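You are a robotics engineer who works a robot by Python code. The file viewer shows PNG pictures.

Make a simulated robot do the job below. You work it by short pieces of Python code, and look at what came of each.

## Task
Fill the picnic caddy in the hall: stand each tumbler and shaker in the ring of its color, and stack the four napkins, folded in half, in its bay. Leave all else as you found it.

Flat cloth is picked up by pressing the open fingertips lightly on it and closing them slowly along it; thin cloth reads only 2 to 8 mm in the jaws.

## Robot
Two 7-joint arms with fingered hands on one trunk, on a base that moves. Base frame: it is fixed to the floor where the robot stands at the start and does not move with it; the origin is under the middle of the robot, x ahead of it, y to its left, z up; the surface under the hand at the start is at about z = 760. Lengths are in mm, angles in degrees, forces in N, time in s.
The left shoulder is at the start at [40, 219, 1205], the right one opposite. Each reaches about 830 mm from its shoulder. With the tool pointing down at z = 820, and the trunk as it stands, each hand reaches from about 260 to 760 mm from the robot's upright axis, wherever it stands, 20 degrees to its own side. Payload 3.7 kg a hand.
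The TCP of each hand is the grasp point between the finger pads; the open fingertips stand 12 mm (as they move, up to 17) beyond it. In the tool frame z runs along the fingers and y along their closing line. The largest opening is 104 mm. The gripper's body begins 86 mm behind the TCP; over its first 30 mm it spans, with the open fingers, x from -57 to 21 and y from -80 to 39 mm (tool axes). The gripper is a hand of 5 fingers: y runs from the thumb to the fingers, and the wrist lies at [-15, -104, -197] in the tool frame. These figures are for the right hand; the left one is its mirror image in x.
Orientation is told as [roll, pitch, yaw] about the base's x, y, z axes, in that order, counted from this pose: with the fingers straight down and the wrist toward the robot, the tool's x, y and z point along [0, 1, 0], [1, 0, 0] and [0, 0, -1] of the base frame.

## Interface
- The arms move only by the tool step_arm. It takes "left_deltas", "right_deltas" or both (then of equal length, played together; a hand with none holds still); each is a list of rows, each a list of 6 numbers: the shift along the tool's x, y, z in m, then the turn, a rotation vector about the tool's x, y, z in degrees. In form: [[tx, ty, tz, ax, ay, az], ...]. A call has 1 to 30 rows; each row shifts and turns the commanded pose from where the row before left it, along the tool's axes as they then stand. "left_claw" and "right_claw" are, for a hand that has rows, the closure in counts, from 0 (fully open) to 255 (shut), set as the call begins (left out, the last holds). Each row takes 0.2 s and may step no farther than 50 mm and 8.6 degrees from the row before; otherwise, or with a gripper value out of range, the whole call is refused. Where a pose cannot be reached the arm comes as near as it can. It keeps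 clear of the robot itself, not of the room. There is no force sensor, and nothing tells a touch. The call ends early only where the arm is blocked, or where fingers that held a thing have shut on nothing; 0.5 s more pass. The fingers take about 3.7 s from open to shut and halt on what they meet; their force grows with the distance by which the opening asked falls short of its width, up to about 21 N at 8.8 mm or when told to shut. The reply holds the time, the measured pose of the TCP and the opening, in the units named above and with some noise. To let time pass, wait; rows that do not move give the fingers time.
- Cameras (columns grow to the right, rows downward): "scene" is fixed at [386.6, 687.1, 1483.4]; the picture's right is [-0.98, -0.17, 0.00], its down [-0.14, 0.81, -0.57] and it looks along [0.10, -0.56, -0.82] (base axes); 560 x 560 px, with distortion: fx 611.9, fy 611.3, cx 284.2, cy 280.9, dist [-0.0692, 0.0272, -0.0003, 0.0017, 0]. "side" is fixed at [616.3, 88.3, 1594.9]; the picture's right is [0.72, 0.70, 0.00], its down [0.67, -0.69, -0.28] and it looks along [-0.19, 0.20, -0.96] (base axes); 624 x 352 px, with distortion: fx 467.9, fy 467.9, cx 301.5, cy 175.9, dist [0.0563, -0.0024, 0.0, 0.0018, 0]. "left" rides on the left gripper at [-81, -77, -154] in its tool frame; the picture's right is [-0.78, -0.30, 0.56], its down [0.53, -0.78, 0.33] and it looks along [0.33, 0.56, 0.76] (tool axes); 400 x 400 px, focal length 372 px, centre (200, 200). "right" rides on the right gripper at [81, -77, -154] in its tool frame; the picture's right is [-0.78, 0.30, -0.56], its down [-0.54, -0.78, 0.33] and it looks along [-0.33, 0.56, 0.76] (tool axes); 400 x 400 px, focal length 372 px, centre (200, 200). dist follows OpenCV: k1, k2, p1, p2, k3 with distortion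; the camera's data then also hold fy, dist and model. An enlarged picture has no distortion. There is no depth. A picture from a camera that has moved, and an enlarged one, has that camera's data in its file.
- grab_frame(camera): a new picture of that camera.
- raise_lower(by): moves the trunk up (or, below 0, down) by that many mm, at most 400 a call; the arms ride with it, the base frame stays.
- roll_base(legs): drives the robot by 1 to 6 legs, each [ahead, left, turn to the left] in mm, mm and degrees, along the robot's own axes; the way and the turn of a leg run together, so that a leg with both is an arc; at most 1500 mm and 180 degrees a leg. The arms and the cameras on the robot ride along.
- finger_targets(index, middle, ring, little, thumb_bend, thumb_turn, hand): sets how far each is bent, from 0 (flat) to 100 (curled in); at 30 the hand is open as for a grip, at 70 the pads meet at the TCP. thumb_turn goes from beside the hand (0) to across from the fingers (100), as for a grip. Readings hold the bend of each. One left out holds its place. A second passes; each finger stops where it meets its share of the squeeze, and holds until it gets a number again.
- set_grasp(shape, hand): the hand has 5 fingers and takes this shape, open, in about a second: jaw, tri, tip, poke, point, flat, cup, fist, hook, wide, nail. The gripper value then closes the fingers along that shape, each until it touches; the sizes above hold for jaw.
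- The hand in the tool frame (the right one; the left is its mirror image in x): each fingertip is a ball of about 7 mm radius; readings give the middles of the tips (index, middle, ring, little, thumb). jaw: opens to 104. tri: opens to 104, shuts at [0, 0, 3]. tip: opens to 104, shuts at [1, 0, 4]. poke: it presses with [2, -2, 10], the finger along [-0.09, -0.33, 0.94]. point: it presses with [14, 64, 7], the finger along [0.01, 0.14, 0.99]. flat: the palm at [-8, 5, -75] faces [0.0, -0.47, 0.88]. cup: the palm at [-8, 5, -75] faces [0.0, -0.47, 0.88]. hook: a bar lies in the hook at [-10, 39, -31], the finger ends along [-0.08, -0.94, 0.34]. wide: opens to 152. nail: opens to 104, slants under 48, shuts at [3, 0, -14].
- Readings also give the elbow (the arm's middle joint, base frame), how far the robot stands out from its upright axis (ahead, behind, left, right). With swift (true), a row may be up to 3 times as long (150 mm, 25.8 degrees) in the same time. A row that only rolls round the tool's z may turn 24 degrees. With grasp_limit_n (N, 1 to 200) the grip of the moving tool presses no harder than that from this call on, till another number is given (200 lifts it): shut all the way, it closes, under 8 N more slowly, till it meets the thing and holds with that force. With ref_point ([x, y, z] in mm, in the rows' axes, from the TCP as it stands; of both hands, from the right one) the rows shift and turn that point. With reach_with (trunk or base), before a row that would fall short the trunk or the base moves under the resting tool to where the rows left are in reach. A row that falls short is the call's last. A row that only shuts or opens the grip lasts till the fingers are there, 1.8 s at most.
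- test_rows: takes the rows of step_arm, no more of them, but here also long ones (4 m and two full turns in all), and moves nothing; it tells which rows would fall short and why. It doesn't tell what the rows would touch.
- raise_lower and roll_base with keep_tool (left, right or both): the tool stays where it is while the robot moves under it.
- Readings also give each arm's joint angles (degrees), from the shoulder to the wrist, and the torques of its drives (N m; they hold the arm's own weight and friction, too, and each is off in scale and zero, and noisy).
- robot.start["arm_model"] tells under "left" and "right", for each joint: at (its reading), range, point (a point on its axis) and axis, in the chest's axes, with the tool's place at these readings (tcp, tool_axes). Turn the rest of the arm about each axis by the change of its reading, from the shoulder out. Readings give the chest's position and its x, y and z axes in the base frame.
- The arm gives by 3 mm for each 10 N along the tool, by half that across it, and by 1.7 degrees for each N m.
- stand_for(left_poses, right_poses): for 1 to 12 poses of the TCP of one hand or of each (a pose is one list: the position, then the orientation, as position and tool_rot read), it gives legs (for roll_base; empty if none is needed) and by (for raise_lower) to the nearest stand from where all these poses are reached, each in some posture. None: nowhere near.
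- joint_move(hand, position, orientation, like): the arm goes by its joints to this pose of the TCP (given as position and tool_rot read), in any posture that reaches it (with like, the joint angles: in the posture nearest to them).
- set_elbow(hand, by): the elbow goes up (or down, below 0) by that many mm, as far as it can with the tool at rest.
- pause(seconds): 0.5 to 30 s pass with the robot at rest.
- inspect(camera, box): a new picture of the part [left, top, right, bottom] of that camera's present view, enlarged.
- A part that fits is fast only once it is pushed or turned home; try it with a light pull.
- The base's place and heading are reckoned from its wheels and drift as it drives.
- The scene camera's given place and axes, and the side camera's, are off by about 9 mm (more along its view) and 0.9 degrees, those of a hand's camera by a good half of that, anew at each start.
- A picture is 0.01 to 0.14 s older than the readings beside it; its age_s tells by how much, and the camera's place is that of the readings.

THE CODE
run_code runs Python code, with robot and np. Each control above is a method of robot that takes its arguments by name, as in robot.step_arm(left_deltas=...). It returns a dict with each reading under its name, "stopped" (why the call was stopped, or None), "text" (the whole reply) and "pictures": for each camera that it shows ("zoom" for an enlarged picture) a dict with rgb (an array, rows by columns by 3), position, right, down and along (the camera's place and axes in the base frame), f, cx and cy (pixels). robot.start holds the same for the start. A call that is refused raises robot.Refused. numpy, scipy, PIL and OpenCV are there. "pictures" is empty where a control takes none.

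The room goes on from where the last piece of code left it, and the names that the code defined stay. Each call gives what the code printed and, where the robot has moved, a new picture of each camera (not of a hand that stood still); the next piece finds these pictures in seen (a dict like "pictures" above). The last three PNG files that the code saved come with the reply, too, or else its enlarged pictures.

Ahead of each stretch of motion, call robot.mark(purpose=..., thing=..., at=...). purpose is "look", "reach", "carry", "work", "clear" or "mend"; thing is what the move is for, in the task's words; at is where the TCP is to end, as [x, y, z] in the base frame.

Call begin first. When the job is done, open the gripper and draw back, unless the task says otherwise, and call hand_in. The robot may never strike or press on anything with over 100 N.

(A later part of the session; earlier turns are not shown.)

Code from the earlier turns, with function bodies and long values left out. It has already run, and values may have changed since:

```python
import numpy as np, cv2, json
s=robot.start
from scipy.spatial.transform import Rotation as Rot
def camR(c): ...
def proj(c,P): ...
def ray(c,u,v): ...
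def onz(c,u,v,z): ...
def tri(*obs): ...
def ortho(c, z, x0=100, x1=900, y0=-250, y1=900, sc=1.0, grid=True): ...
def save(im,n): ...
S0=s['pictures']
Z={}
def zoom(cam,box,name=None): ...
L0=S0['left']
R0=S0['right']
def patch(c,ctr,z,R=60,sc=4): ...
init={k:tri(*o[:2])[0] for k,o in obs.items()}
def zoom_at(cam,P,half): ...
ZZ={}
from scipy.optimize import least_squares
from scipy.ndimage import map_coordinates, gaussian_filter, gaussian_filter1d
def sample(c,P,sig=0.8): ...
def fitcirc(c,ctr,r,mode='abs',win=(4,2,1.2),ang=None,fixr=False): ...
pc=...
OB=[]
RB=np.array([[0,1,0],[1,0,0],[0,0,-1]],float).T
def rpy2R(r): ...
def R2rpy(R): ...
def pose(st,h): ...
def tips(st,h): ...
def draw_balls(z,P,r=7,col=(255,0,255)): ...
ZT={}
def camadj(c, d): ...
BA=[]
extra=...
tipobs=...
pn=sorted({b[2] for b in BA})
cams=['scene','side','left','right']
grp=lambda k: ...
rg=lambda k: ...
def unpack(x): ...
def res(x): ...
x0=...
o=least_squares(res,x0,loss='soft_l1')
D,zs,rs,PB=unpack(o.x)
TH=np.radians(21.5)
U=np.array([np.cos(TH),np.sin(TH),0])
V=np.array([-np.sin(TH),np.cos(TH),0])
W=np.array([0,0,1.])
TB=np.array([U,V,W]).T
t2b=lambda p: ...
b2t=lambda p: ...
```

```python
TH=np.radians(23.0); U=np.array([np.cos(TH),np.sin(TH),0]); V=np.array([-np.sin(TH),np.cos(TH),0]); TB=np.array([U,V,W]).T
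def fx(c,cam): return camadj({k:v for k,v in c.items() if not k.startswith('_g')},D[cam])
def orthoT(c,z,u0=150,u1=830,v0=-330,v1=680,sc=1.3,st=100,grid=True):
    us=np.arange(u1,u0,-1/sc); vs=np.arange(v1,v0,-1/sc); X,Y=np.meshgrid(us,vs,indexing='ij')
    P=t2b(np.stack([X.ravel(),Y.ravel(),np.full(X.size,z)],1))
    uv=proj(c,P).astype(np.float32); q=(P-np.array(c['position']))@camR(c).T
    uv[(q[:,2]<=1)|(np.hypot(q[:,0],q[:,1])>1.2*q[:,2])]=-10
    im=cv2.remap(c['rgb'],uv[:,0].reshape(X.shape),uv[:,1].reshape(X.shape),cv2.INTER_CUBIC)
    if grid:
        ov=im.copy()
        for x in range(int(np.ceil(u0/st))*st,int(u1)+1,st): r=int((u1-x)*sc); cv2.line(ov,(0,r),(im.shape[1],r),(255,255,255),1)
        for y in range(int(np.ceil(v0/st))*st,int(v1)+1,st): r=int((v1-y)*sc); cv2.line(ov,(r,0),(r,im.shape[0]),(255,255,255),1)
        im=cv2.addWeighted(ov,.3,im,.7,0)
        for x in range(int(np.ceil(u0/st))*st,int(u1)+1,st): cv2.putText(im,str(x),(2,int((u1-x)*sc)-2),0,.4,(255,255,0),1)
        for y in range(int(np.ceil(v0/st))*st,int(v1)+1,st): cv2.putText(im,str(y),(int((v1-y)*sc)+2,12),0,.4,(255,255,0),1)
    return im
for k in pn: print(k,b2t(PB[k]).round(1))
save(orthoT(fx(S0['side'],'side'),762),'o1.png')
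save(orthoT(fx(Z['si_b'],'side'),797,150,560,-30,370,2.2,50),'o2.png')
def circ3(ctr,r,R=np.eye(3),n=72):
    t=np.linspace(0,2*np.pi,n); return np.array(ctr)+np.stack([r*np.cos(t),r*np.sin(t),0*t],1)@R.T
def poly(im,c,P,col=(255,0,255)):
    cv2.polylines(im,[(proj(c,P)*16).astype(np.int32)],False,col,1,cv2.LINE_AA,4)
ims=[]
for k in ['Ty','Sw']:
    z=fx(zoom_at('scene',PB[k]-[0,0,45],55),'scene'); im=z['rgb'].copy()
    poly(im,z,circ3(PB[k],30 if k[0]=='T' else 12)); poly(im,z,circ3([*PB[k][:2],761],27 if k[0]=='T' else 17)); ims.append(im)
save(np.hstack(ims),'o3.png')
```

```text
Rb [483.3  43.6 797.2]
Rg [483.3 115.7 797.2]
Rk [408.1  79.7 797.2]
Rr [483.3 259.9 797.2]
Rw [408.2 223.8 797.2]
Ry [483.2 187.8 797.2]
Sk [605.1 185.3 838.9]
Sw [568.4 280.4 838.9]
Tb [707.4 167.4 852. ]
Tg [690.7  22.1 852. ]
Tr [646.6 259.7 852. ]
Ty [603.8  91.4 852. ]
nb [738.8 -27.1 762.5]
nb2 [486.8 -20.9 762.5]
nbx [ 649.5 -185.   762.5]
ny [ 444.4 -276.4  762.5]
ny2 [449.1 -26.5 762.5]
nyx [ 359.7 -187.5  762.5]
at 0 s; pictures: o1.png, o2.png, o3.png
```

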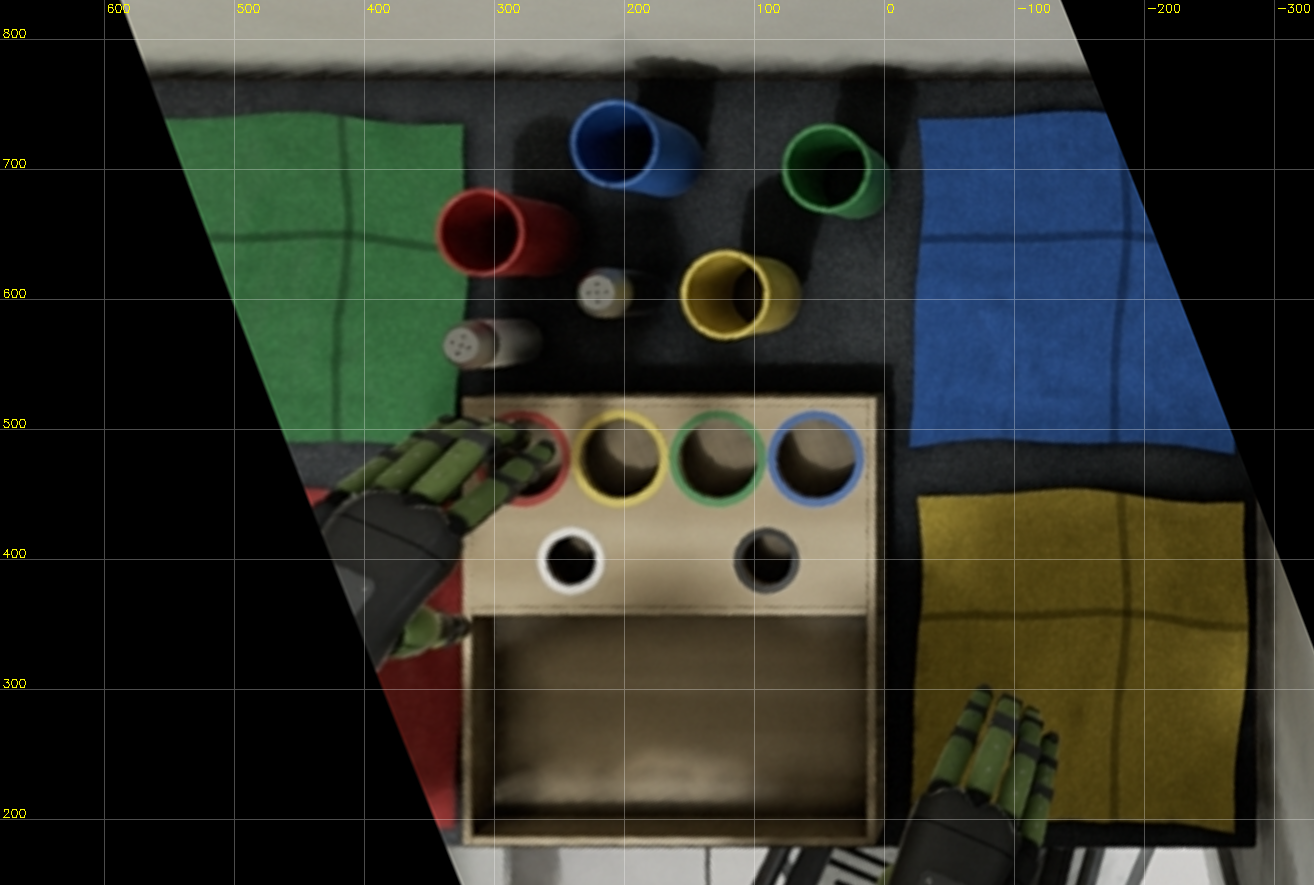

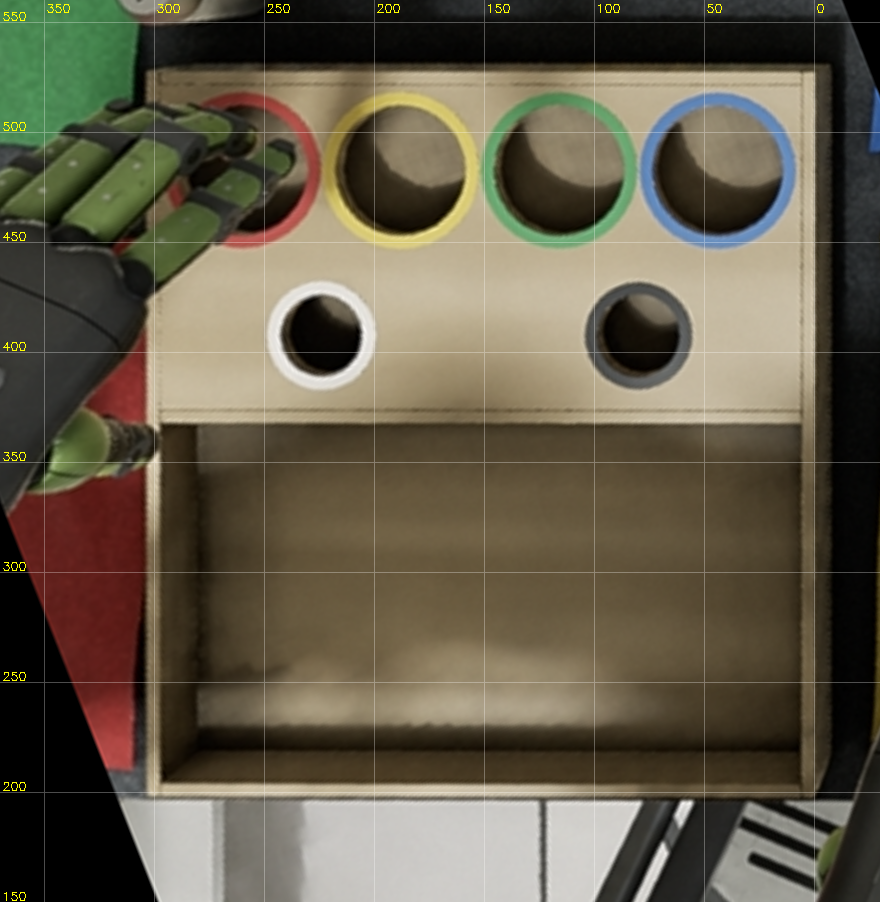

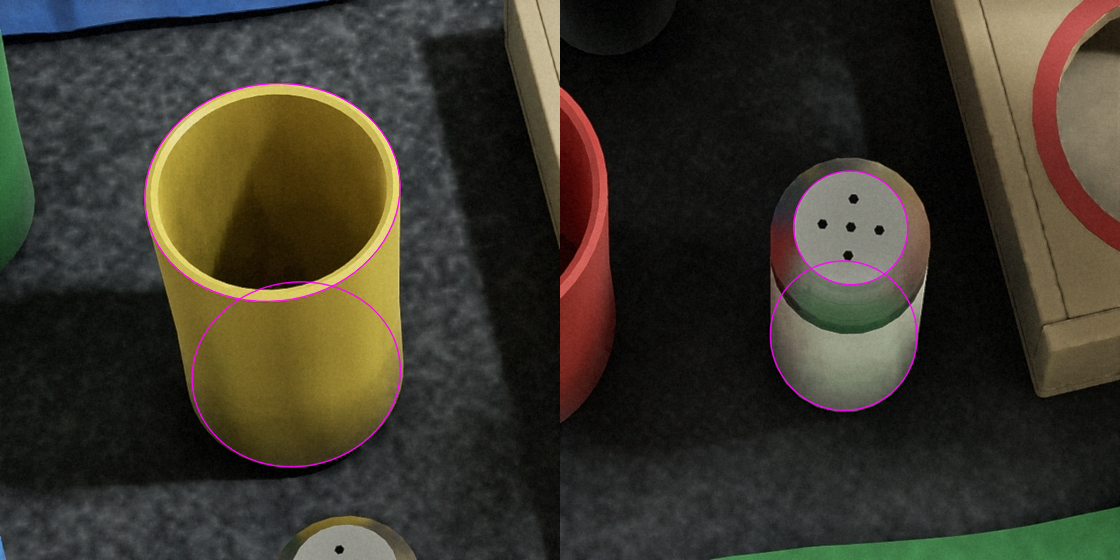

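```python
from scipy.spatial.transform import Slerp
from scipy.interpolate import CubicSpline, PchipInterpolator
def readavg(n=6):
    rs_=[robot.grab_frame(camera='left') for _ in range(n)]
    o=dict(rs_[-1])
    for k in o:
        if k.endswith(('_position','_fingertips','_finger_gap','_elbow','joint angles','joint torques','_bend')): o[k]=np.mean([r[k] for r in rs_],0)
    for h in('left','right'):
        if h+'_tool_rot' in o: o[h+'_tool_rot']=R2rpy(Rot.from_matrix([rpy2R(r[h+'_tool_rot']) for r in rs_]).mean().as_matrix())
    return o
r=robot.grab_frame(camera='left'); print(r['text']); print(list(r.keys()))
robot.mark(purpose='reach',thing='white shaker',at=[414,480,820])
r=robot.set_grasp(shape='tri',hand='left'); print(r['text'])
```

```text
taken
['stopped', 'text', 'taken', 'pictures']
time_s: 0.9
left_position: [340.9, 361.5, 939.3]
left_tool_rot: [-0.5, 0.4, -0.2]
left_finger_gap: 102.1
left_shape: tri
left_bend: [31.0, 30.0, 92.0, 92.0, 30.0, 97.0]
left_fingertips: [[-7.6, 58.1, 2.9], [9.3, 59.4, 4.5], [25.5, -8.8, -49.7], [35.7, -9.2, -54.8], [0.0, -58.5, 2.1]]
left_joint angles: [-14.6, 42.2, 27.2, 137.2, 47.3, -89.8, 15.3]
left_joint torques: [3.73, 7.62, 5.03, 2.74, -0.24, 0.77, -0.09]
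left_elbow: [0.1, 438.8, 979.1]
right_position: [289.3, 45.9, 889.7]
right_tool_rot: [-0.1, 0.4, 0.4]
right_finger_gap: 103.7
right_shape: jaw
right_bend: [30.0, 30.0, 30.0, 30.0, 30.0, 97.0]
right_fingertips: [[6.8, 57.7, 3.4], [-11.0, 59.0, 3.6], [-28.2, 58.9, 0.2], [-43.0, 57.4, -19.1], [-0.3, -59.4, 1.7]]
right_joint angles: [8.0, -5.4, -61.2, 126.7, -29.8, -113.1, 44.2]
right_joint torques: [6.85, -6.08, 0.64, 3.72, -0.53, 0.56, 0.07]
right_elbow: [93.2, -172.1, 895.0]
trunk travel left (down, up): [-441.0, 30.0]
robot x, y, heading: [4.4, -1.1, -0.0]
stands out: [420.0, 310.0, 520.0, 280.0]
chest position: [0.2, 2.4, 1204.2]
chest axes: [[1.0, 0.0, -0.0001], [0.0, 1.0, -0.002], [0.0001, 0.002, 1.0]]
at 1 s; pictures: scene, side
```

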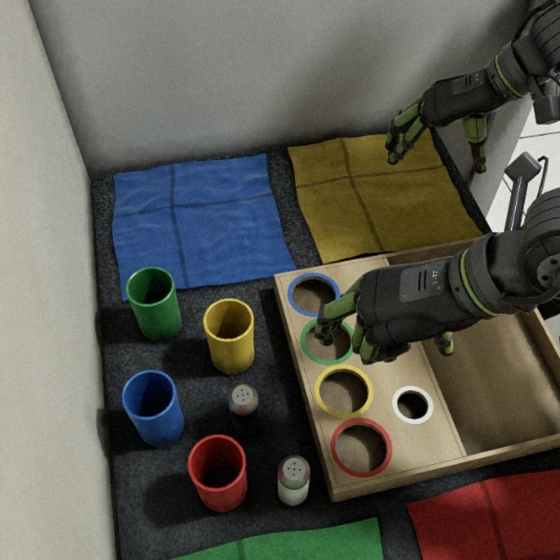

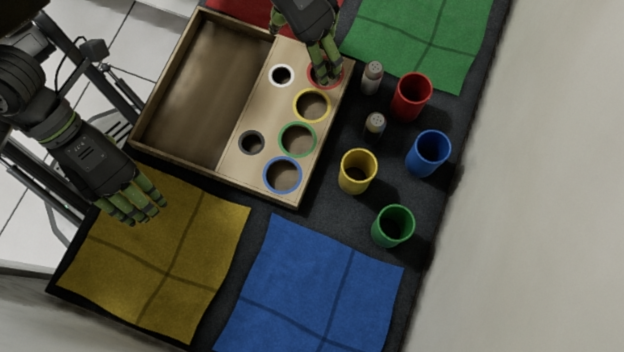

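```python
ST=r
def meanpose(sts,h):
    return np.mean([pose(a,h)[0] for a in sts],0),Rot.from_matrix([pose(a,h)[1] for a in sts]).mean().as_matrix()
CMD={h:meanpose([s,r],h) for h in('left','right')}
def Ryaw(yaw,pitch=0,roll=0):  # yaw in base; pitch/roll about the yawed axes
    return rpy2R([roll,pitch,yaw])
def dense(p0,R0,wps,blend=30):
    # polyline with rounded corners -> dense samples of (pos, rot)
    P=[np.array(p0,float)]+[np.array(w[0],float) for w in wps]; Rs=[R0]
    for w in wps: Rs.append(w[1] if len(w)>1 and w[1] is not None else Rs[-1])
    n=len(P); sl=Slerp(np.arange(n),Rot.from_matrix(Rs)); 
    ln=[max(np.linalg.norm(P[i+1]-P[i]),1e-6) for i in range(n-1)]
    pts=[];ts=[];a_p,a_t=P[0],0.
    for i in range(1,n):
        if i<n-1:
            b=wps[i-1][2] if len(wps[i-1])>2 else blend
            f0=min(b/ln[i-1],.5 if i>1 else .9); f1=min(b/ln[i],.5 if i<n-2 else .9)
            e_p=P[i]+(P[i-1]-P[i])*f0; e_t=i-f0; x_p=P[i]+(P[i+1]-P[i])*f1; x_t=i+f1
        else: e_p,e_t=P[i],float(i)
        for q in np.linspace(0,1,60,endpoint=(i==n-1)): pts.append(a_p+(e_p-a_p)*q); ts.append(a_t+(e_t-a_t)*q)
        if i<n-1:
            for q in np.linspace(0,1,30,endpoint=False):
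                pts.append((1-q)**2*e_p+2*q*(1-q)*P[i]+q*q*x_p); ts.append((1-q)**2*e_t+2*q*(1-q)*i+q*q*x_t)
            a_p,a_t=x_p,x_t
    return np.array(pts),sl(np.clip(ts,0,n-1))
def timing(S,n=None,ramp=(2,2)):
    # S: path length in 'full-speed rows'; returns fractions with eased ends
    def prof(n):
        k=np.arange(n)+.5; return np.minimum(1,np.minimum((k+.2)/(ramp[0]+.2) if ramp[0] else 1,(n-k+.2)/(ramp[1]+.2) if ramp[1] else 1))*np.ones(n)
    m=1
    while prof(m).sum()<S: m+=1
    m=max(m,n or 0); w=prof(m); return np.cumsum(w)/w.sum()
def plan(h,wps,v=40,w=7,n=None,blend=30,ramp=(2,2)):
    pts,rots=dense(*CMD[h],wps,blend)
    dl=np.maximum(np.linalg.norm(np.diff(pts,axis=0),axis=1)/v,np.degrees((rots[:-1].inv()*rots[1:]).magnitude())/w)+1e-9
    cs=np.r_[0,np.cumsum(dl)]; fr=np.clip(timing(cs[-1],n,ramp)*cs[-1],0,cs[-1])
    pp=np.stack([np.interp(fr,cs,pts[:,i]) for i in range(3)],1); rr=Slerp(cs,rots)(fr).as_matrix()
    return list(zip(pp,rr))
def torows(h,poses):
    p,R=CMD[h]; rows=[]
    for q,Q in poses:
        rows.append([float(a) for a in np.r_[R.T@(q-p)/1000,Rot.from_matrix(R.T@Q).as_rotvec(degrees=True)]]); p,R=q,Q
    return rows
LOG=[]
def show(st,hs=('left',)):
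    for h in hs:
        p,R=pose(st,h); cp,cR=CMD[h]
        print(f"t={st['time_s']} {h} T{b2t(p).round(1)} rot{st[h+'_tool_rot']} err{b2t(p-cp).round(1)} {Rot.from_matrix(R@cR.T).as_rotvec(degrees=True).round(1)} gap {st[h+'_finger_gap']} elbT{b2t(st[h+'_elbow']).round()} stop={st['stopped']}")
def play(pl,claw=None,quiet=False,**kw):
    global ST
    n=len(next(iter(pl.values()))); assert n<=30,n
    a={h+'_deltas':torows(h,p) for h,p in pl.items()}
    for h,c in (claw or {}).items(): a[h+'_claw']=int(round(c))
    st=robot.step_arm(**a,**kw); ST=st; LOG.append(st)
    for h,p in pl.items(): CMD[h]=p[-1]
    if not quiet: show(st,list(pl))
    if st['stopped']: print(st['text']); raise RuntimeError('stopped')
    return st
def go(h,wps,claw=None,lim=None,**kw):
    return play({h:plan(h,wps,**kw)},{h:claw} if claw is not None else None,**({'grasp_limit_n':lim} if lim else {}))
def test(pl):
    return robot.test_rows(**{h+'_deltas':torows(h,p) for h,p in pl.items()})['text']
cl=lambda gap:255*(1-gap/104)
pw=PB['Sw']
pl=plan('left',[([pw[0],pw[1],925],Ryaw(45)),([pw[0],pw[1],880],Ryaw(50))])
print(len(pl),test({'left':pl+[(np.r_[pw[:2],820],Ryaw(50))]}))
robot.mark(purpose='reach',thing='white shaker',at=[float(pw[0]),float(pw[1]),880])
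st=play({'left':pl},{'left':cl(56)}); print(st['text']); print(st['pictures'].keys())
```

```text
10 every row is in reach
left fingertips at the last pose, as now bent (base frame): [[457.0, 519.0, 818.0], [445.0, 530.0, 817.0], [389.0, 489.0, 871.0], [380.0, 495.0, 876.0], [376.0, 434.0, 819.0]]
t=4.0 left T[568.3 279.7 881.3] rot[0.0, 0.1, 50.1] err[-0.1 -0.7  1.3] [-0.1  0.1  0.1] gap 55.2 elbT[226. 359. 959.] stop=None
time_s: 4.0
left_position: [413.8, 479.5, 881.3]
left_tool_rot: [0.0, 0.1, 50.1]
left_finger_gap: 55.2
left_shape: tri
left_bend: [48.0, 49.0, 95.0, 96.0, 49.0, 100.0]
left_fingertips: [[-7.9, 35.3, 3.7], [8.1, 34.7, 4.4], [24.7, -7.8, -55.1], [36.1, -7.9, -62.2], [-0.1, -36.5, 3.7]]
left_joint angles: [2.0, 38.2, 12.5, 112.9, 12.3, -93.7, 47.1]
left_joint torques: [7.73, 8.43, 5.21, 4.21, -0.53, 0.42, -0.1]
left_elbow: [67.8, 419.1, 959.0]
right_position: [289.5, 45.8, 889.5]
right_tool_rot: [-0.1, 0.4, 0.4]
right_finger_gap: 103.7
right_shape: jaw
right_bend: [30.0, 30.0, 30.0, 30.0, 30.0, 97.0]
right_fingertips: [[6.8, 57.7, 3.4], [-11.0, 59.0, 3.6], [-28.2, 58.9, 0.2], [-43.0, 57.4, -19.1], [-0.3, -59.4, 1.7]]
right_joint angles: [8.0, -5.3, -61.2, 126.8, -29.8, -113.1, 44.2]
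right_joint torques: [6.79, -5.94, 0.63, 3.69, -0.53, 0.58, 0.07]
right_elbow: [93.2, -172.1, 895.0]
left joints allow a turn about the tool's z of: [220.0, -180.0]
trunk travel left (down, up): [-441.0, 30.0]
robot x, y, heading: [4.4, -1.1, -0.0]
stands out: [460.0, 310.0, 540.0, 280.0]
chest position: [0.7, 2.5, 1204.2]
chest axes: [[1.0, 0.0, -0.0006], [0.0, 1.0, -0.002], [0.0006, 0.002, 1.0]]
dict_keys([])
at 4 s; pictures: scene, left, side
```

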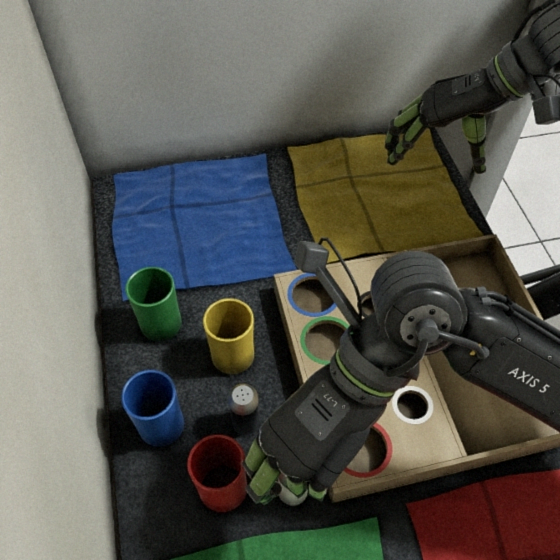

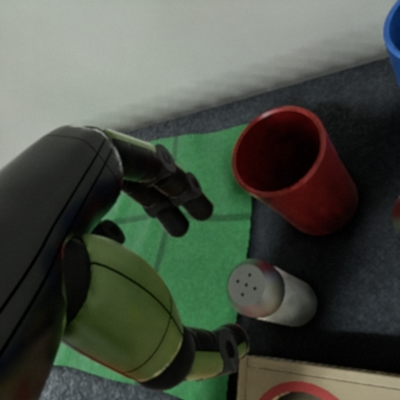

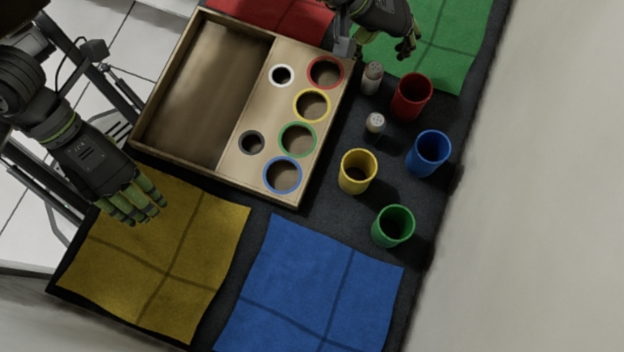

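```python
HD={h:np.r_[camR(S0[h])@D[h][:3],camR(S0[h])@D[h][3:]] for h in('left','right')}
def hx(c,h,d=None):
    d=HD[h] if d is None else d; M=camR(c).T
    return camadj({k:v for k,v in c.items() if not k.startswith('_g')},np.r_[M@d[:3],M@d[3:]])
zl=zoom('left',[130,90,370,400]); print({a:(b if a!='rgb' else b.shape) for a,b in zl.items()}); print(seen['left']['position'])
ims=[]
for z in [zl,hx(zl,'left')]:
    im=draw_balls(z,tips(ST,'left')[[0,1,4]])
    poly(im,z,circ3(PB['Sw'],12)); poly(im,z,circ3([*PB['Sw'][:2],761],17)); poly(im,z,circ3(PB['Tr'],30)); ims.append(cv2.resize(im,None,fx=1.6,fy=1.6,interpolation=cv2.INTER_CUBIC))
save(np.hstack(ims),'a.png')
z=fx(zoom_at('side',ST['left_position'],45),'side'); save(draw_balls(z,tips(ST,'left')[[0,1,4]]),'b.png')
z=fx(zoom_at('scene',ST['left_position'],70),'scene'); save(draw_balls(z,tips(ST,'left')[[0,1,4]]),'c.png')
```

```text
{'position': array([ 427. ,  368.4, 1035.4]), 'right': array([ 0.4058, -0.7254, -0.556 ]), 'down': array([-0.9085, -0.254 , -0.3317]), 'along': array([ 0.0994,  0.6397, -0.7621]), 'f': 479.4, 'cx': 141.9, 'cy': 141.9, 'age_s': 0.03, 'rgb': (400, 400, 3)}
[ 427.   368.4 1035.4]
at 4 s; pictures: a.png, b.png, c.png
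```

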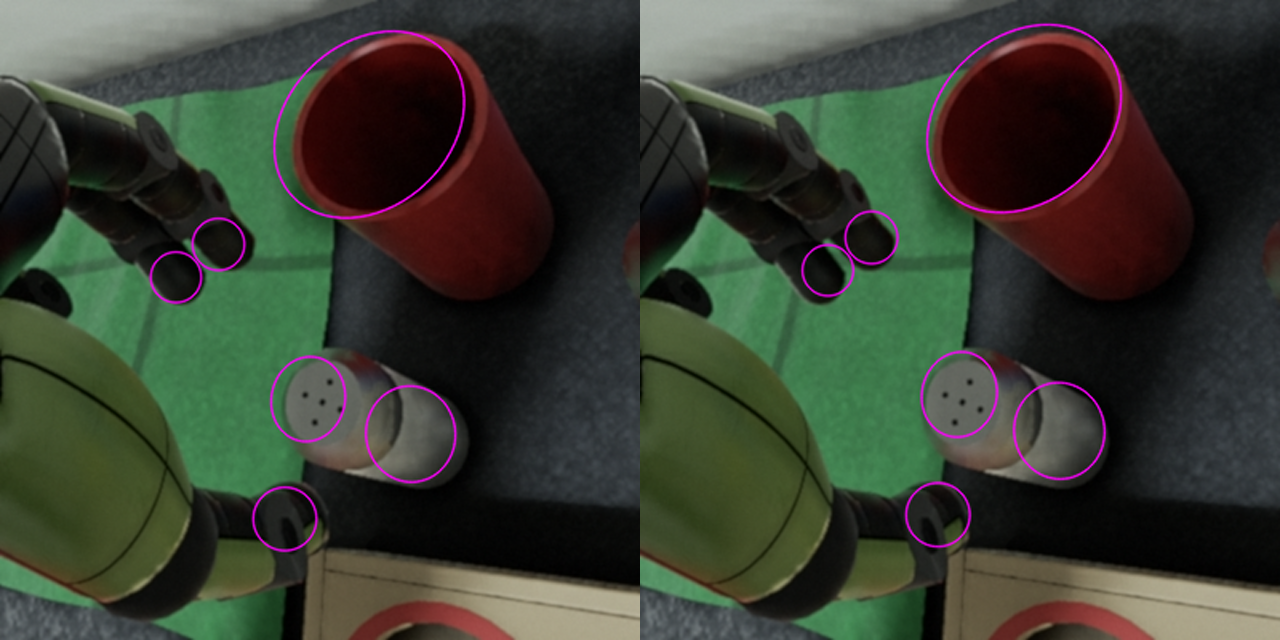

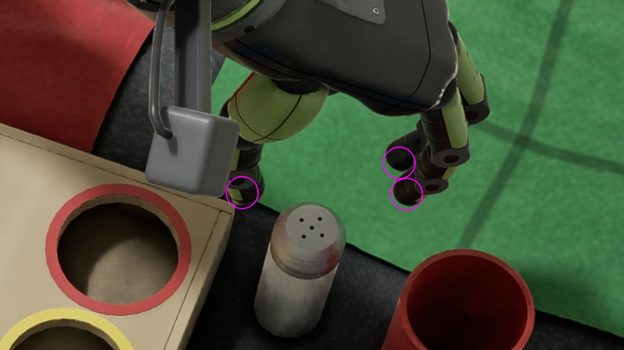

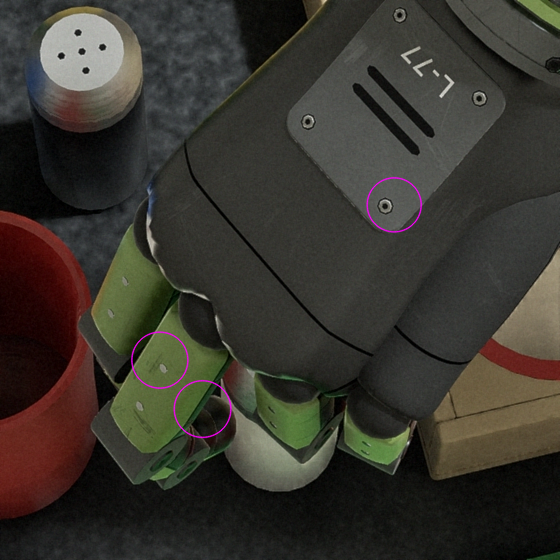

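```python
CMD['left']=(CMD['left'][0]+t2b([0,-.4,.9]),CMD['left'][1])
robot.mark(purpose='reach',thing='white shaker',at=[float(pw[0]),float(pw[1]),821])
go('left',[([pw[0],pw[1],850],Ryaw(58)),([pw[0],pw[1],821],Ryaw(58))],v=20)
def grip(h,c=255,lim=None,n=1,quiet=False):
    return play({h:[CMD[h]]*n},{h:c},quiet=quiet,**({'grasp_limit_n':lim} if lim else {}))
st=grip('left',255,10); print(st['left_fingertips'],st['left_bend'])
```

```text
t=5.5 left T[568.4 279.7 821.6] rot[0.0, -0.1, 58.2] err[-0.1 -0.7  0.6] [ 0.1 -0.1  0.2] gap 55.2 elbT[212. 337. 940.] stop=None
t=7.4 left T[568.3 279.6 821.8] rot[-0.1, -0.1, 58.2] err[-0.1 -0.8  0.8] [ 0.  -0.1  0.2] gap 26.0 elbT[212. 337. 940.] stop=None
[[-9.5, 20.4, 4.2], [9.1, 17.6, 3.8], [25.2, -6.9, -60.8], [35.9, -8.4, -66.2], [0.1, -22.8, 2.9]] [60.0, 62.0, 98.0, 99.0, 59.0, 100.0]
at 7 s; pictures: scene, left, side
```

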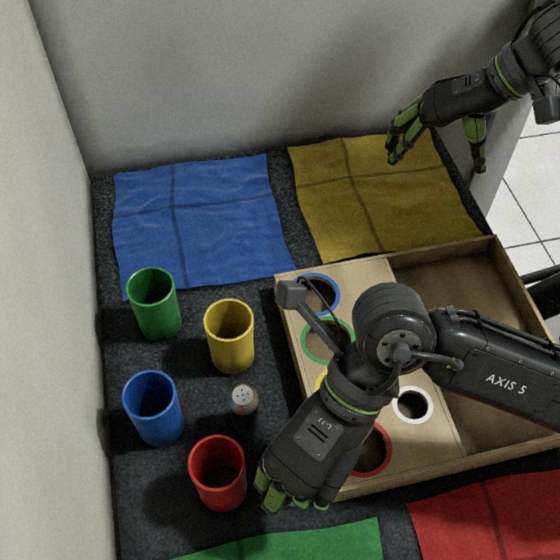

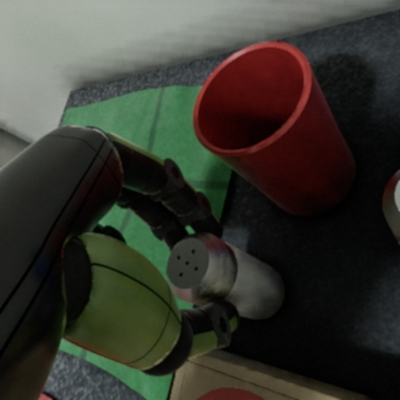

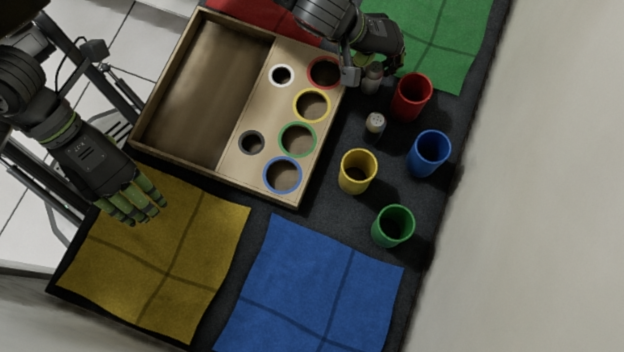

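```python
G0=zoom('left',[150,200,310,360],'g0'); G0s=zoom_at('side',np.r_[pw[:2],800],36)
rw=PB['Rw']
robot.mark(purpose='carry',thing='white shaker',at=[float(rw[0]),float(rw[1]),828])
go('left',[([pw[0],pw[1],885],None,25),([rw[0],rw[1],885],None,20),([rw[0],rw[1],865],None)],v=30)
def look3(P,half=(60,36),hb=[160,200,320,360],h='left'):
    return fx(zoom_at('scene',P,half[0]),'scene'),fx(zoom_at('side',P,half[1]),'side'),hx(zoom(h,hb),h)
zs_=look3(rw+[0,0,20],(50,30))
for z,n in zip(zs_,'abc'): save(cv2.resize(z['rgb'],None,fx=1.6,fy=1.6,interpolation=cv2.INTER_CUBIC),n+'.png')
```

```text
t=10.0 left T[406.7 223.6 865.7] rot[0.0, -0.1, 58.2] err[-1.5 -0.2  0.7] [ 0.1 -0.1  0.2] gap 25.9 elbT[117. 349. 932.] stop=None
at 10 s; pictures: scene, left, side, a.png, b.png, c.png
```

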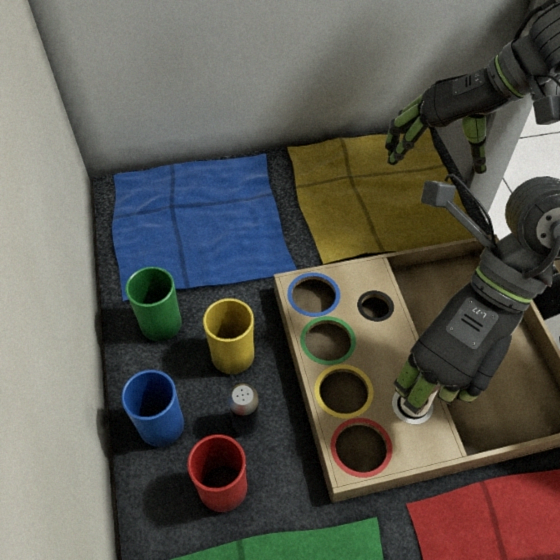

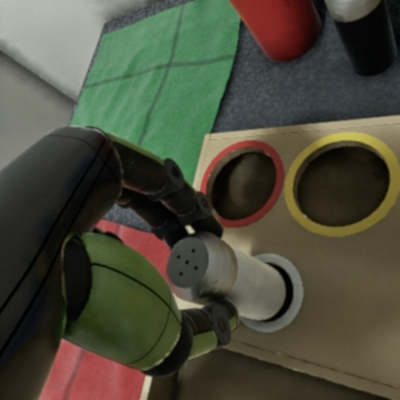

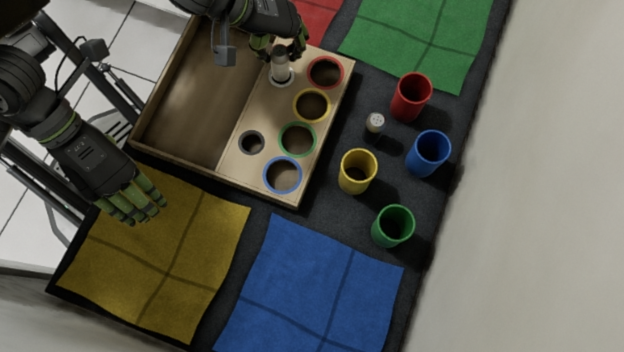

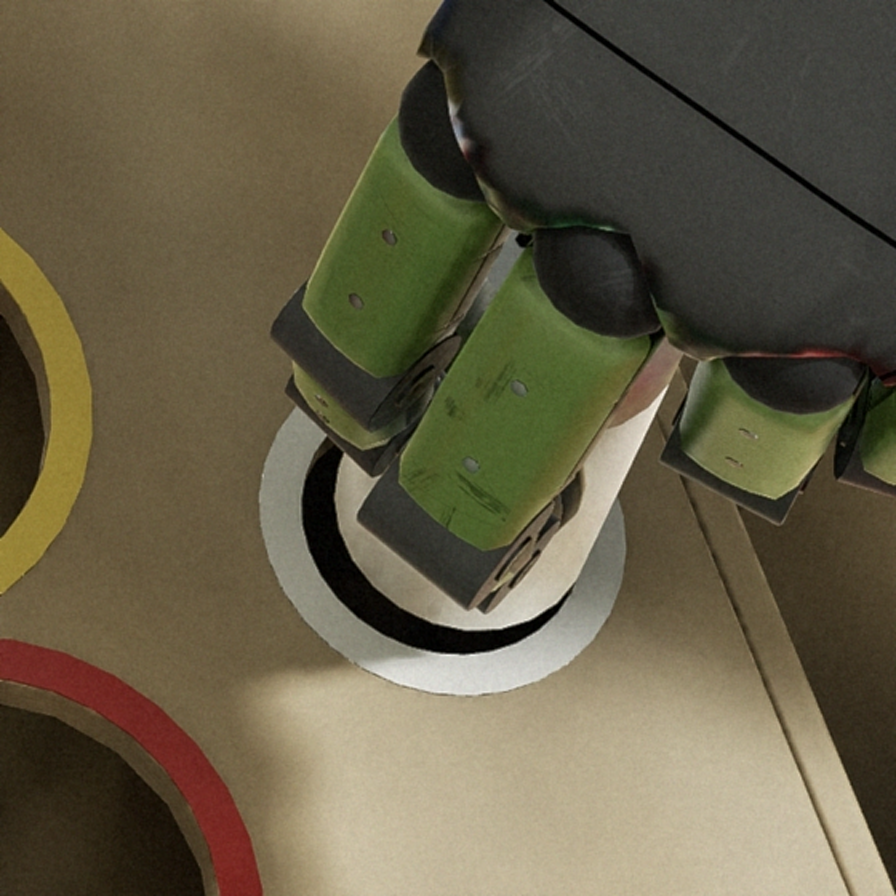

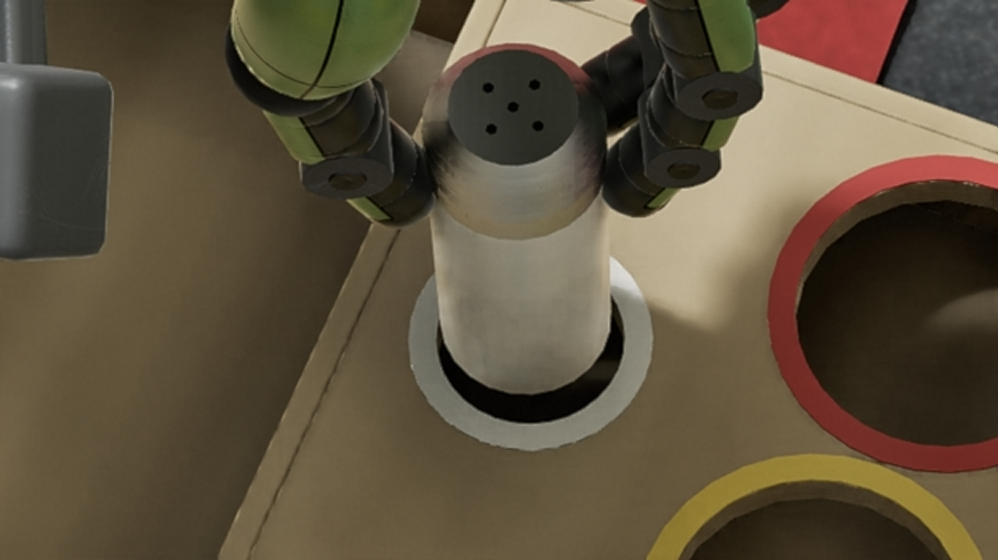

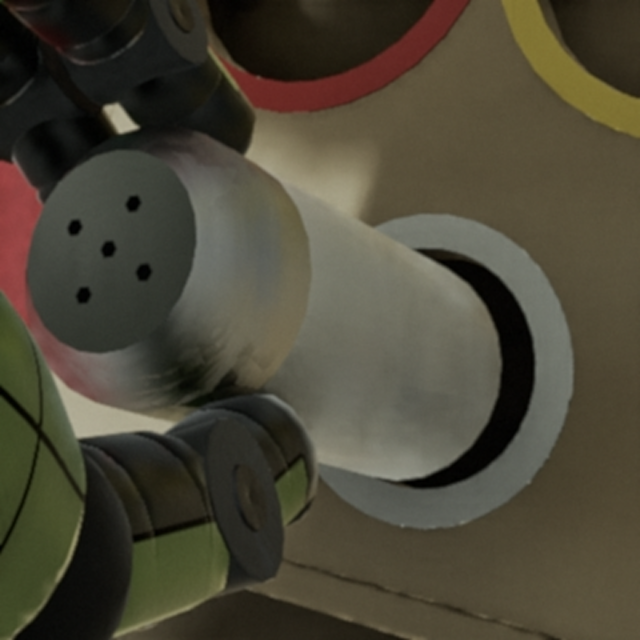

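```python
def foot(zs_,ring,rf,ro,h0=8,d0=(0,0),use=(0,1,2),span=75,win=(3,1.5,1)):
    A_=[];b_=[];ims=[]
    for i,z in enumerate(zs_):
        az=np.degrees(np.arctan2(*(z['position']-ring)[[1,0]]))
        rc,rr,n=fitcirc(z,ring,ro,'abs',win=(4,2,1),ang=az+np.arange(-110,111,3),fixr=True)
        k=(ring-z['position'])[:2]/(z['position'][2]-ring[2])  # apparent shift per mm height
        fc,fr,m=fitcirc(z,rc+np.r_[d0,h0],rf,'abs',win=win,ang=az+np.arange(-span,span+1,3),fixr=True)
        print(i,'ring',(rc-ring).round(1)[:2],n,'foot',(fc-rc).round(1),m)
        if i in use: A_+= [[1,0,k[0]],[0,1,k[1]]]; b_+=list((fc-rc)[:2])
        im=z['rgb'].copy(); poly(im,z,circ3(rc,ro)); poly(im,z,circ3(fc,rf),(0,255,255)); ims.append(cv2.resize(im,(int(im.shape[1]*450/im.shape[0]),450),interpolation=cv2.INTER_AREA))
    A_=np.array(A_+[[0,0,.1]]);b_=np.array(b_+[0]); x=np.linalg.lstsq(A_,b_,rcond=None)[0]
    print('offset',x[:2].round(2),'height',round(h0+x[2],1),'res',(A_@x-b_).round(2)); save(np.hstack(ims),'foot.png')
    return x[:2],h0+x[2]
d,hh=foot(zs_,rw,17,24.5,h0=5)
top=tri((zs_[1],513/1.6,107/1.6),(zs_[2],109/1.6,249/1.6)); print(top,top[0]-rw)
```

```text
0 ring [ 0. -0.] 74 foot [-1.8  0.3  5. ] 51
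1 ring [0.1 0. ] 74 foot [-2.  1.  5.] 51
2 ring [0.9 2.6] 30 foot [-1.  -0.9  5. ] 15
offset [-1.65  0.15] height 4.7 res [ 0.2  -0.02  0.42 -0.91 -0.62  0.93 -0.03]
(array([284.8842072 , 368.94075439, 875.58010798]), [0.3, 0.3]) [-3.39897685  3.43698465 78.36440518]
at 10 s; pictures: foot.png
```

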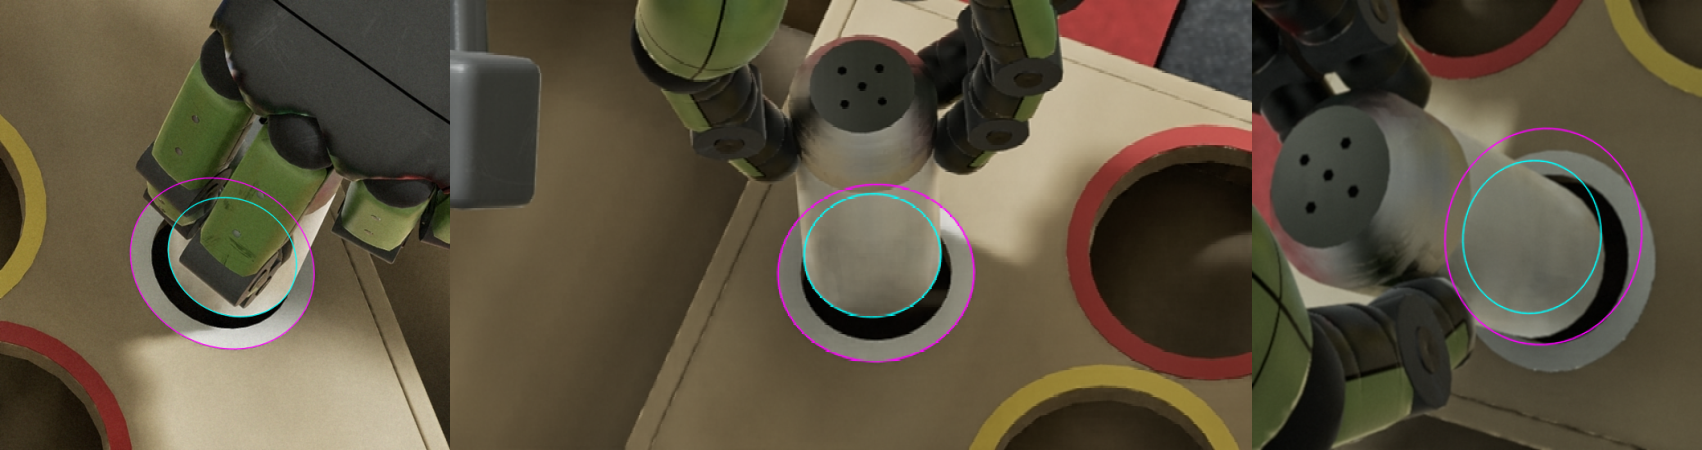

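```python
def recentre(z,ring,ro,rng=9):
    az=np.degrees(np.arctan2(*(z['position']-ring)[[1,0]])); th=np.radians(az+np.arange(-100,101,6)); best=None
    e=np.stack([np.cos(th),np.sin(th),0*th],1)
    for dx in np.arange(-rng,rng+.1,.75):
        for dy in np.arange(-rng,rng+.1,.75):
            c=ring+[dx,dy,0]; a=sample(z,c+e*(ro-1)); b=sample(z,c+e*(ro+1)); m=sample(z,c+e*(ro-4.5))
            sc=np.nanmean(np.linalg.norm(a-b,axis=1)-np.linalg.norm(a-m,axis=1))
            if best is None or sc>best[0]: best=(sc,np.array([dx,dy,0]))
    o={k:v for k,v in z.items()}; o['position']=z['position']-best[1]; return o,best[1]
z2,sh=recentre(zs_[2],rw,24.5); print(sh)
d,hh=foot((zs_[0],zs_[1],z2),rw,17,24.5,h0=5,d0=(-1.8,.5))
top=tri((zs_[1],513/1.6,107/1.6),(z2,109/1.6,249/1.6)); print(top,top[0]-rw, onz(zs_[1],513/1.6,107/1.6,797.2+hh+76)-rw)
```

```text
[-2.25 -3.    0.  ]
0 ring [ 0. -0.] 74 foot [-1.8  0.3  5. ] 51
1 ring [0.1 0. ] 74 foot [-2.  1.  5.] 51
2 ring [0.1 0.3] 74 foot [-1.6  1.   5. ] 51
offset [-1.62  0.66] height 5.8 res [ 0.07  0.    0.03 -0.04 -0.1   0.04  0.08]
(array([288.75821077, 365.59495459, 883.9977219 ]), [0.3, 0.3]) [ 0.47502672  0.09118486 86.7820191 ] [-2.11525401  2.29807947 81.74694979]
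at 10 s; pictures: foot.png
```

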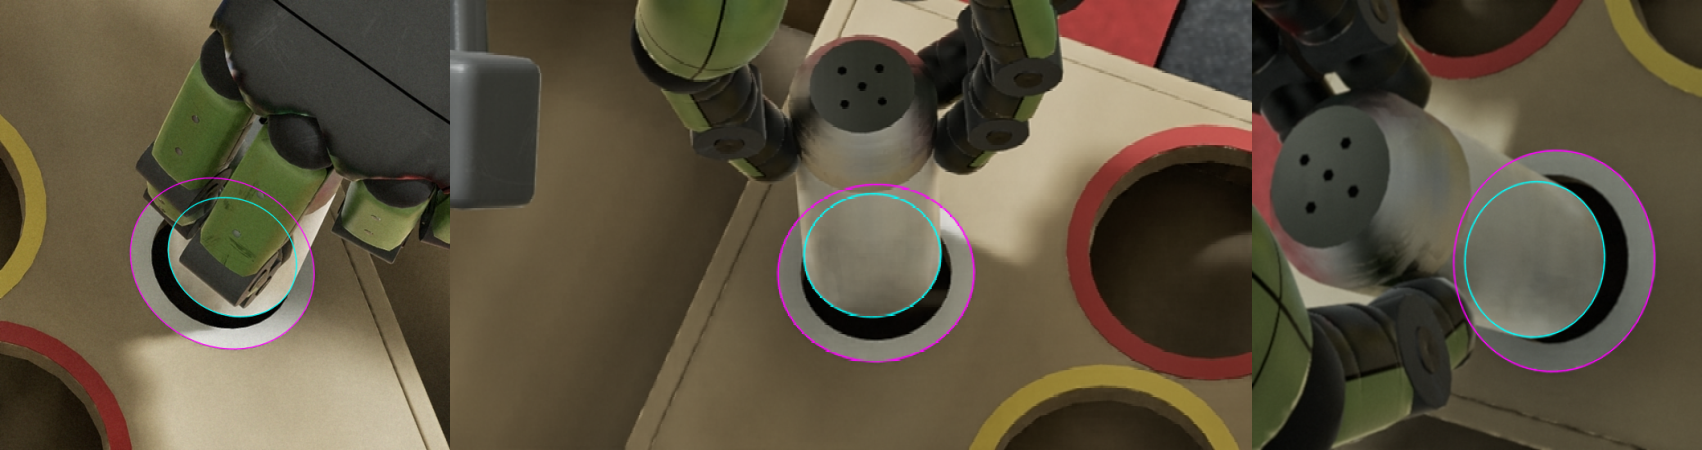

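```python
def insert(h,d,hh,floor=765.5):
    p,R=CMD[h]; q=p-np.r_[d,0]; dz=hh+797.2-floor
    zz=[1,2,5,9,15,22,29,dz-4,dz-1.5,dz]
    return play({h:[(q-[0,0,k],R) for k in zz]})
robot.mark(purpose='carry',thing='white shaker',at=[float(rw[0]),float(rw[1]),828])
st=insert('left',d,hh); print(st['left_fingertips'],st['left_joint torques'],LOG[-2]['left_joint torques'])
zs_=look3(rw+[0,0,20],(50,30))
def sheet(zs_,n='a.png',H=450): save(np.hstack([cv2.resize(z['rgb'],(int(z['rgb'].shape[1]*H/z['rgb'].shape[0]),H),interpolation=cv2.INTER_AREA) for z in zs_]),n)
sheet(zs_)
```

```text
t=12.1 left T[408.5 222.5 830.1] rot[-0.1, -0.2, 58.2] err[-0.9 -0.1  2.6] [ 0.1 -0.2  0.2] gap 25.0 elbT[ 97. 347. 932.] stop=None
[[-7.9, 19.2, 4.5], [9.1, 17.6, 3.8], [25.4, -3.8, -66.5], [36.3, -5.3, -71.0], [-0.5, -22.7, 3.1]] [0.39, 3.19, 2.64, 3.44, -0.5, 0.25, -0.07] [2.9, 4.41, 3.35, 4.14, -0.74, 0.32, -0.12]
at 12 s; pictures: scene, left, side, a.png
```

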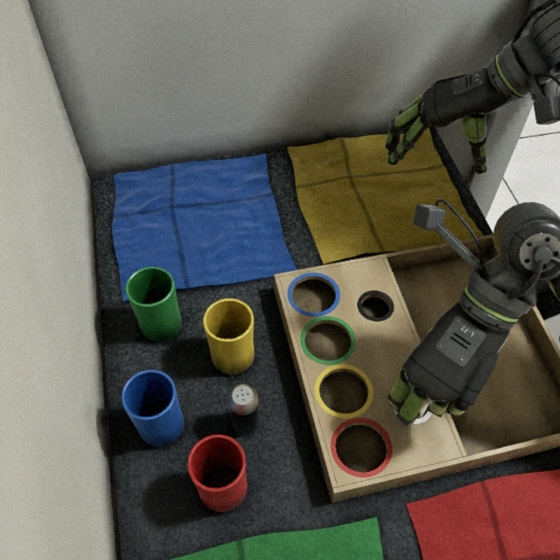

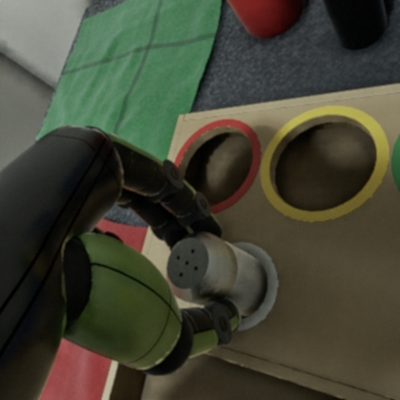

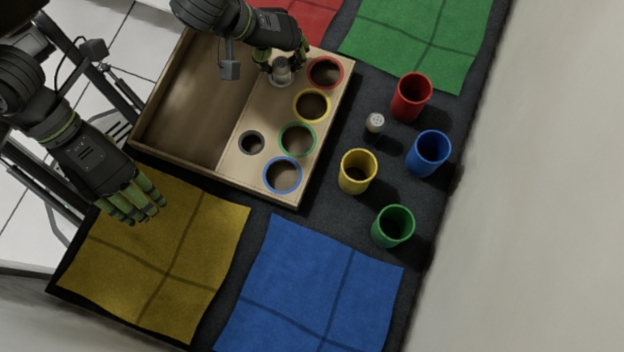

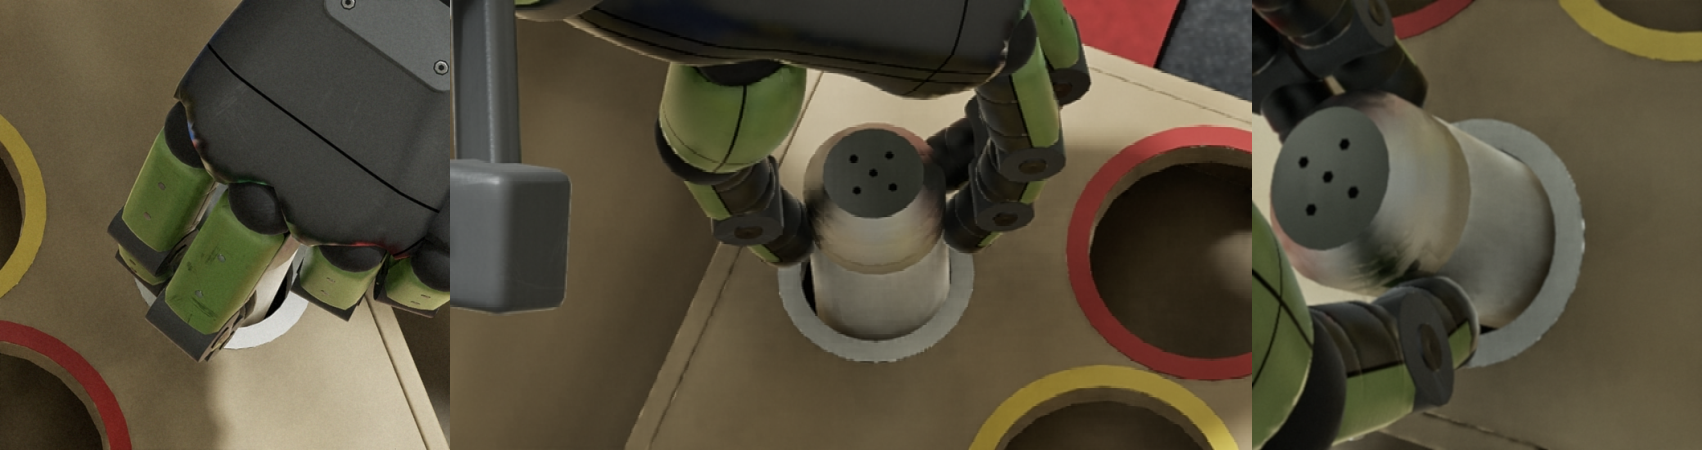

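```python
def mk(purpose,thing,p): robot.mark(purpose=purpose,thing=thing,at=[float(round(a,1)) for a in p])
p,R=CMD['left']; mk('clear','white shaker',[p[0],p[1],890])
grip('left',cl(56))
pk=PB['Sk']+[0.5,0.3,0]
mk('reach','black shaker',[pk[0],pk[1],821])
go('left',[([p[0],p[1],900],R,25),([pk[0],pk[1],900],Ryaw(15),25),([pk[0],pk[1],821],Ryaw(15))],v=32,ramp=(2,3))
zs_=look3(np.r_[pk[:2],820],(60,40),[130,170,330,370]); sheet(zs_)
```

```text
t=13.6 left T[408.5 222.2 828.7] rot[-0.1, -0.1, 58.2] err[-0.9 -0.4  1.2] [ 0.  -0.1  0.2] gap 57.3 elbT[ 97. 347. 932.] stop=None
t=16.9 left T[605.7 184.6 821. ] rot[0.0, -0.2, 15.2] err[-0.  -0.7  0. ] [ 0.1 -0.2  0.2] gap 57.4 elbT[246. 342. 957.] stop=None
at 17 s; pictures: scene, left, side, a.png
```

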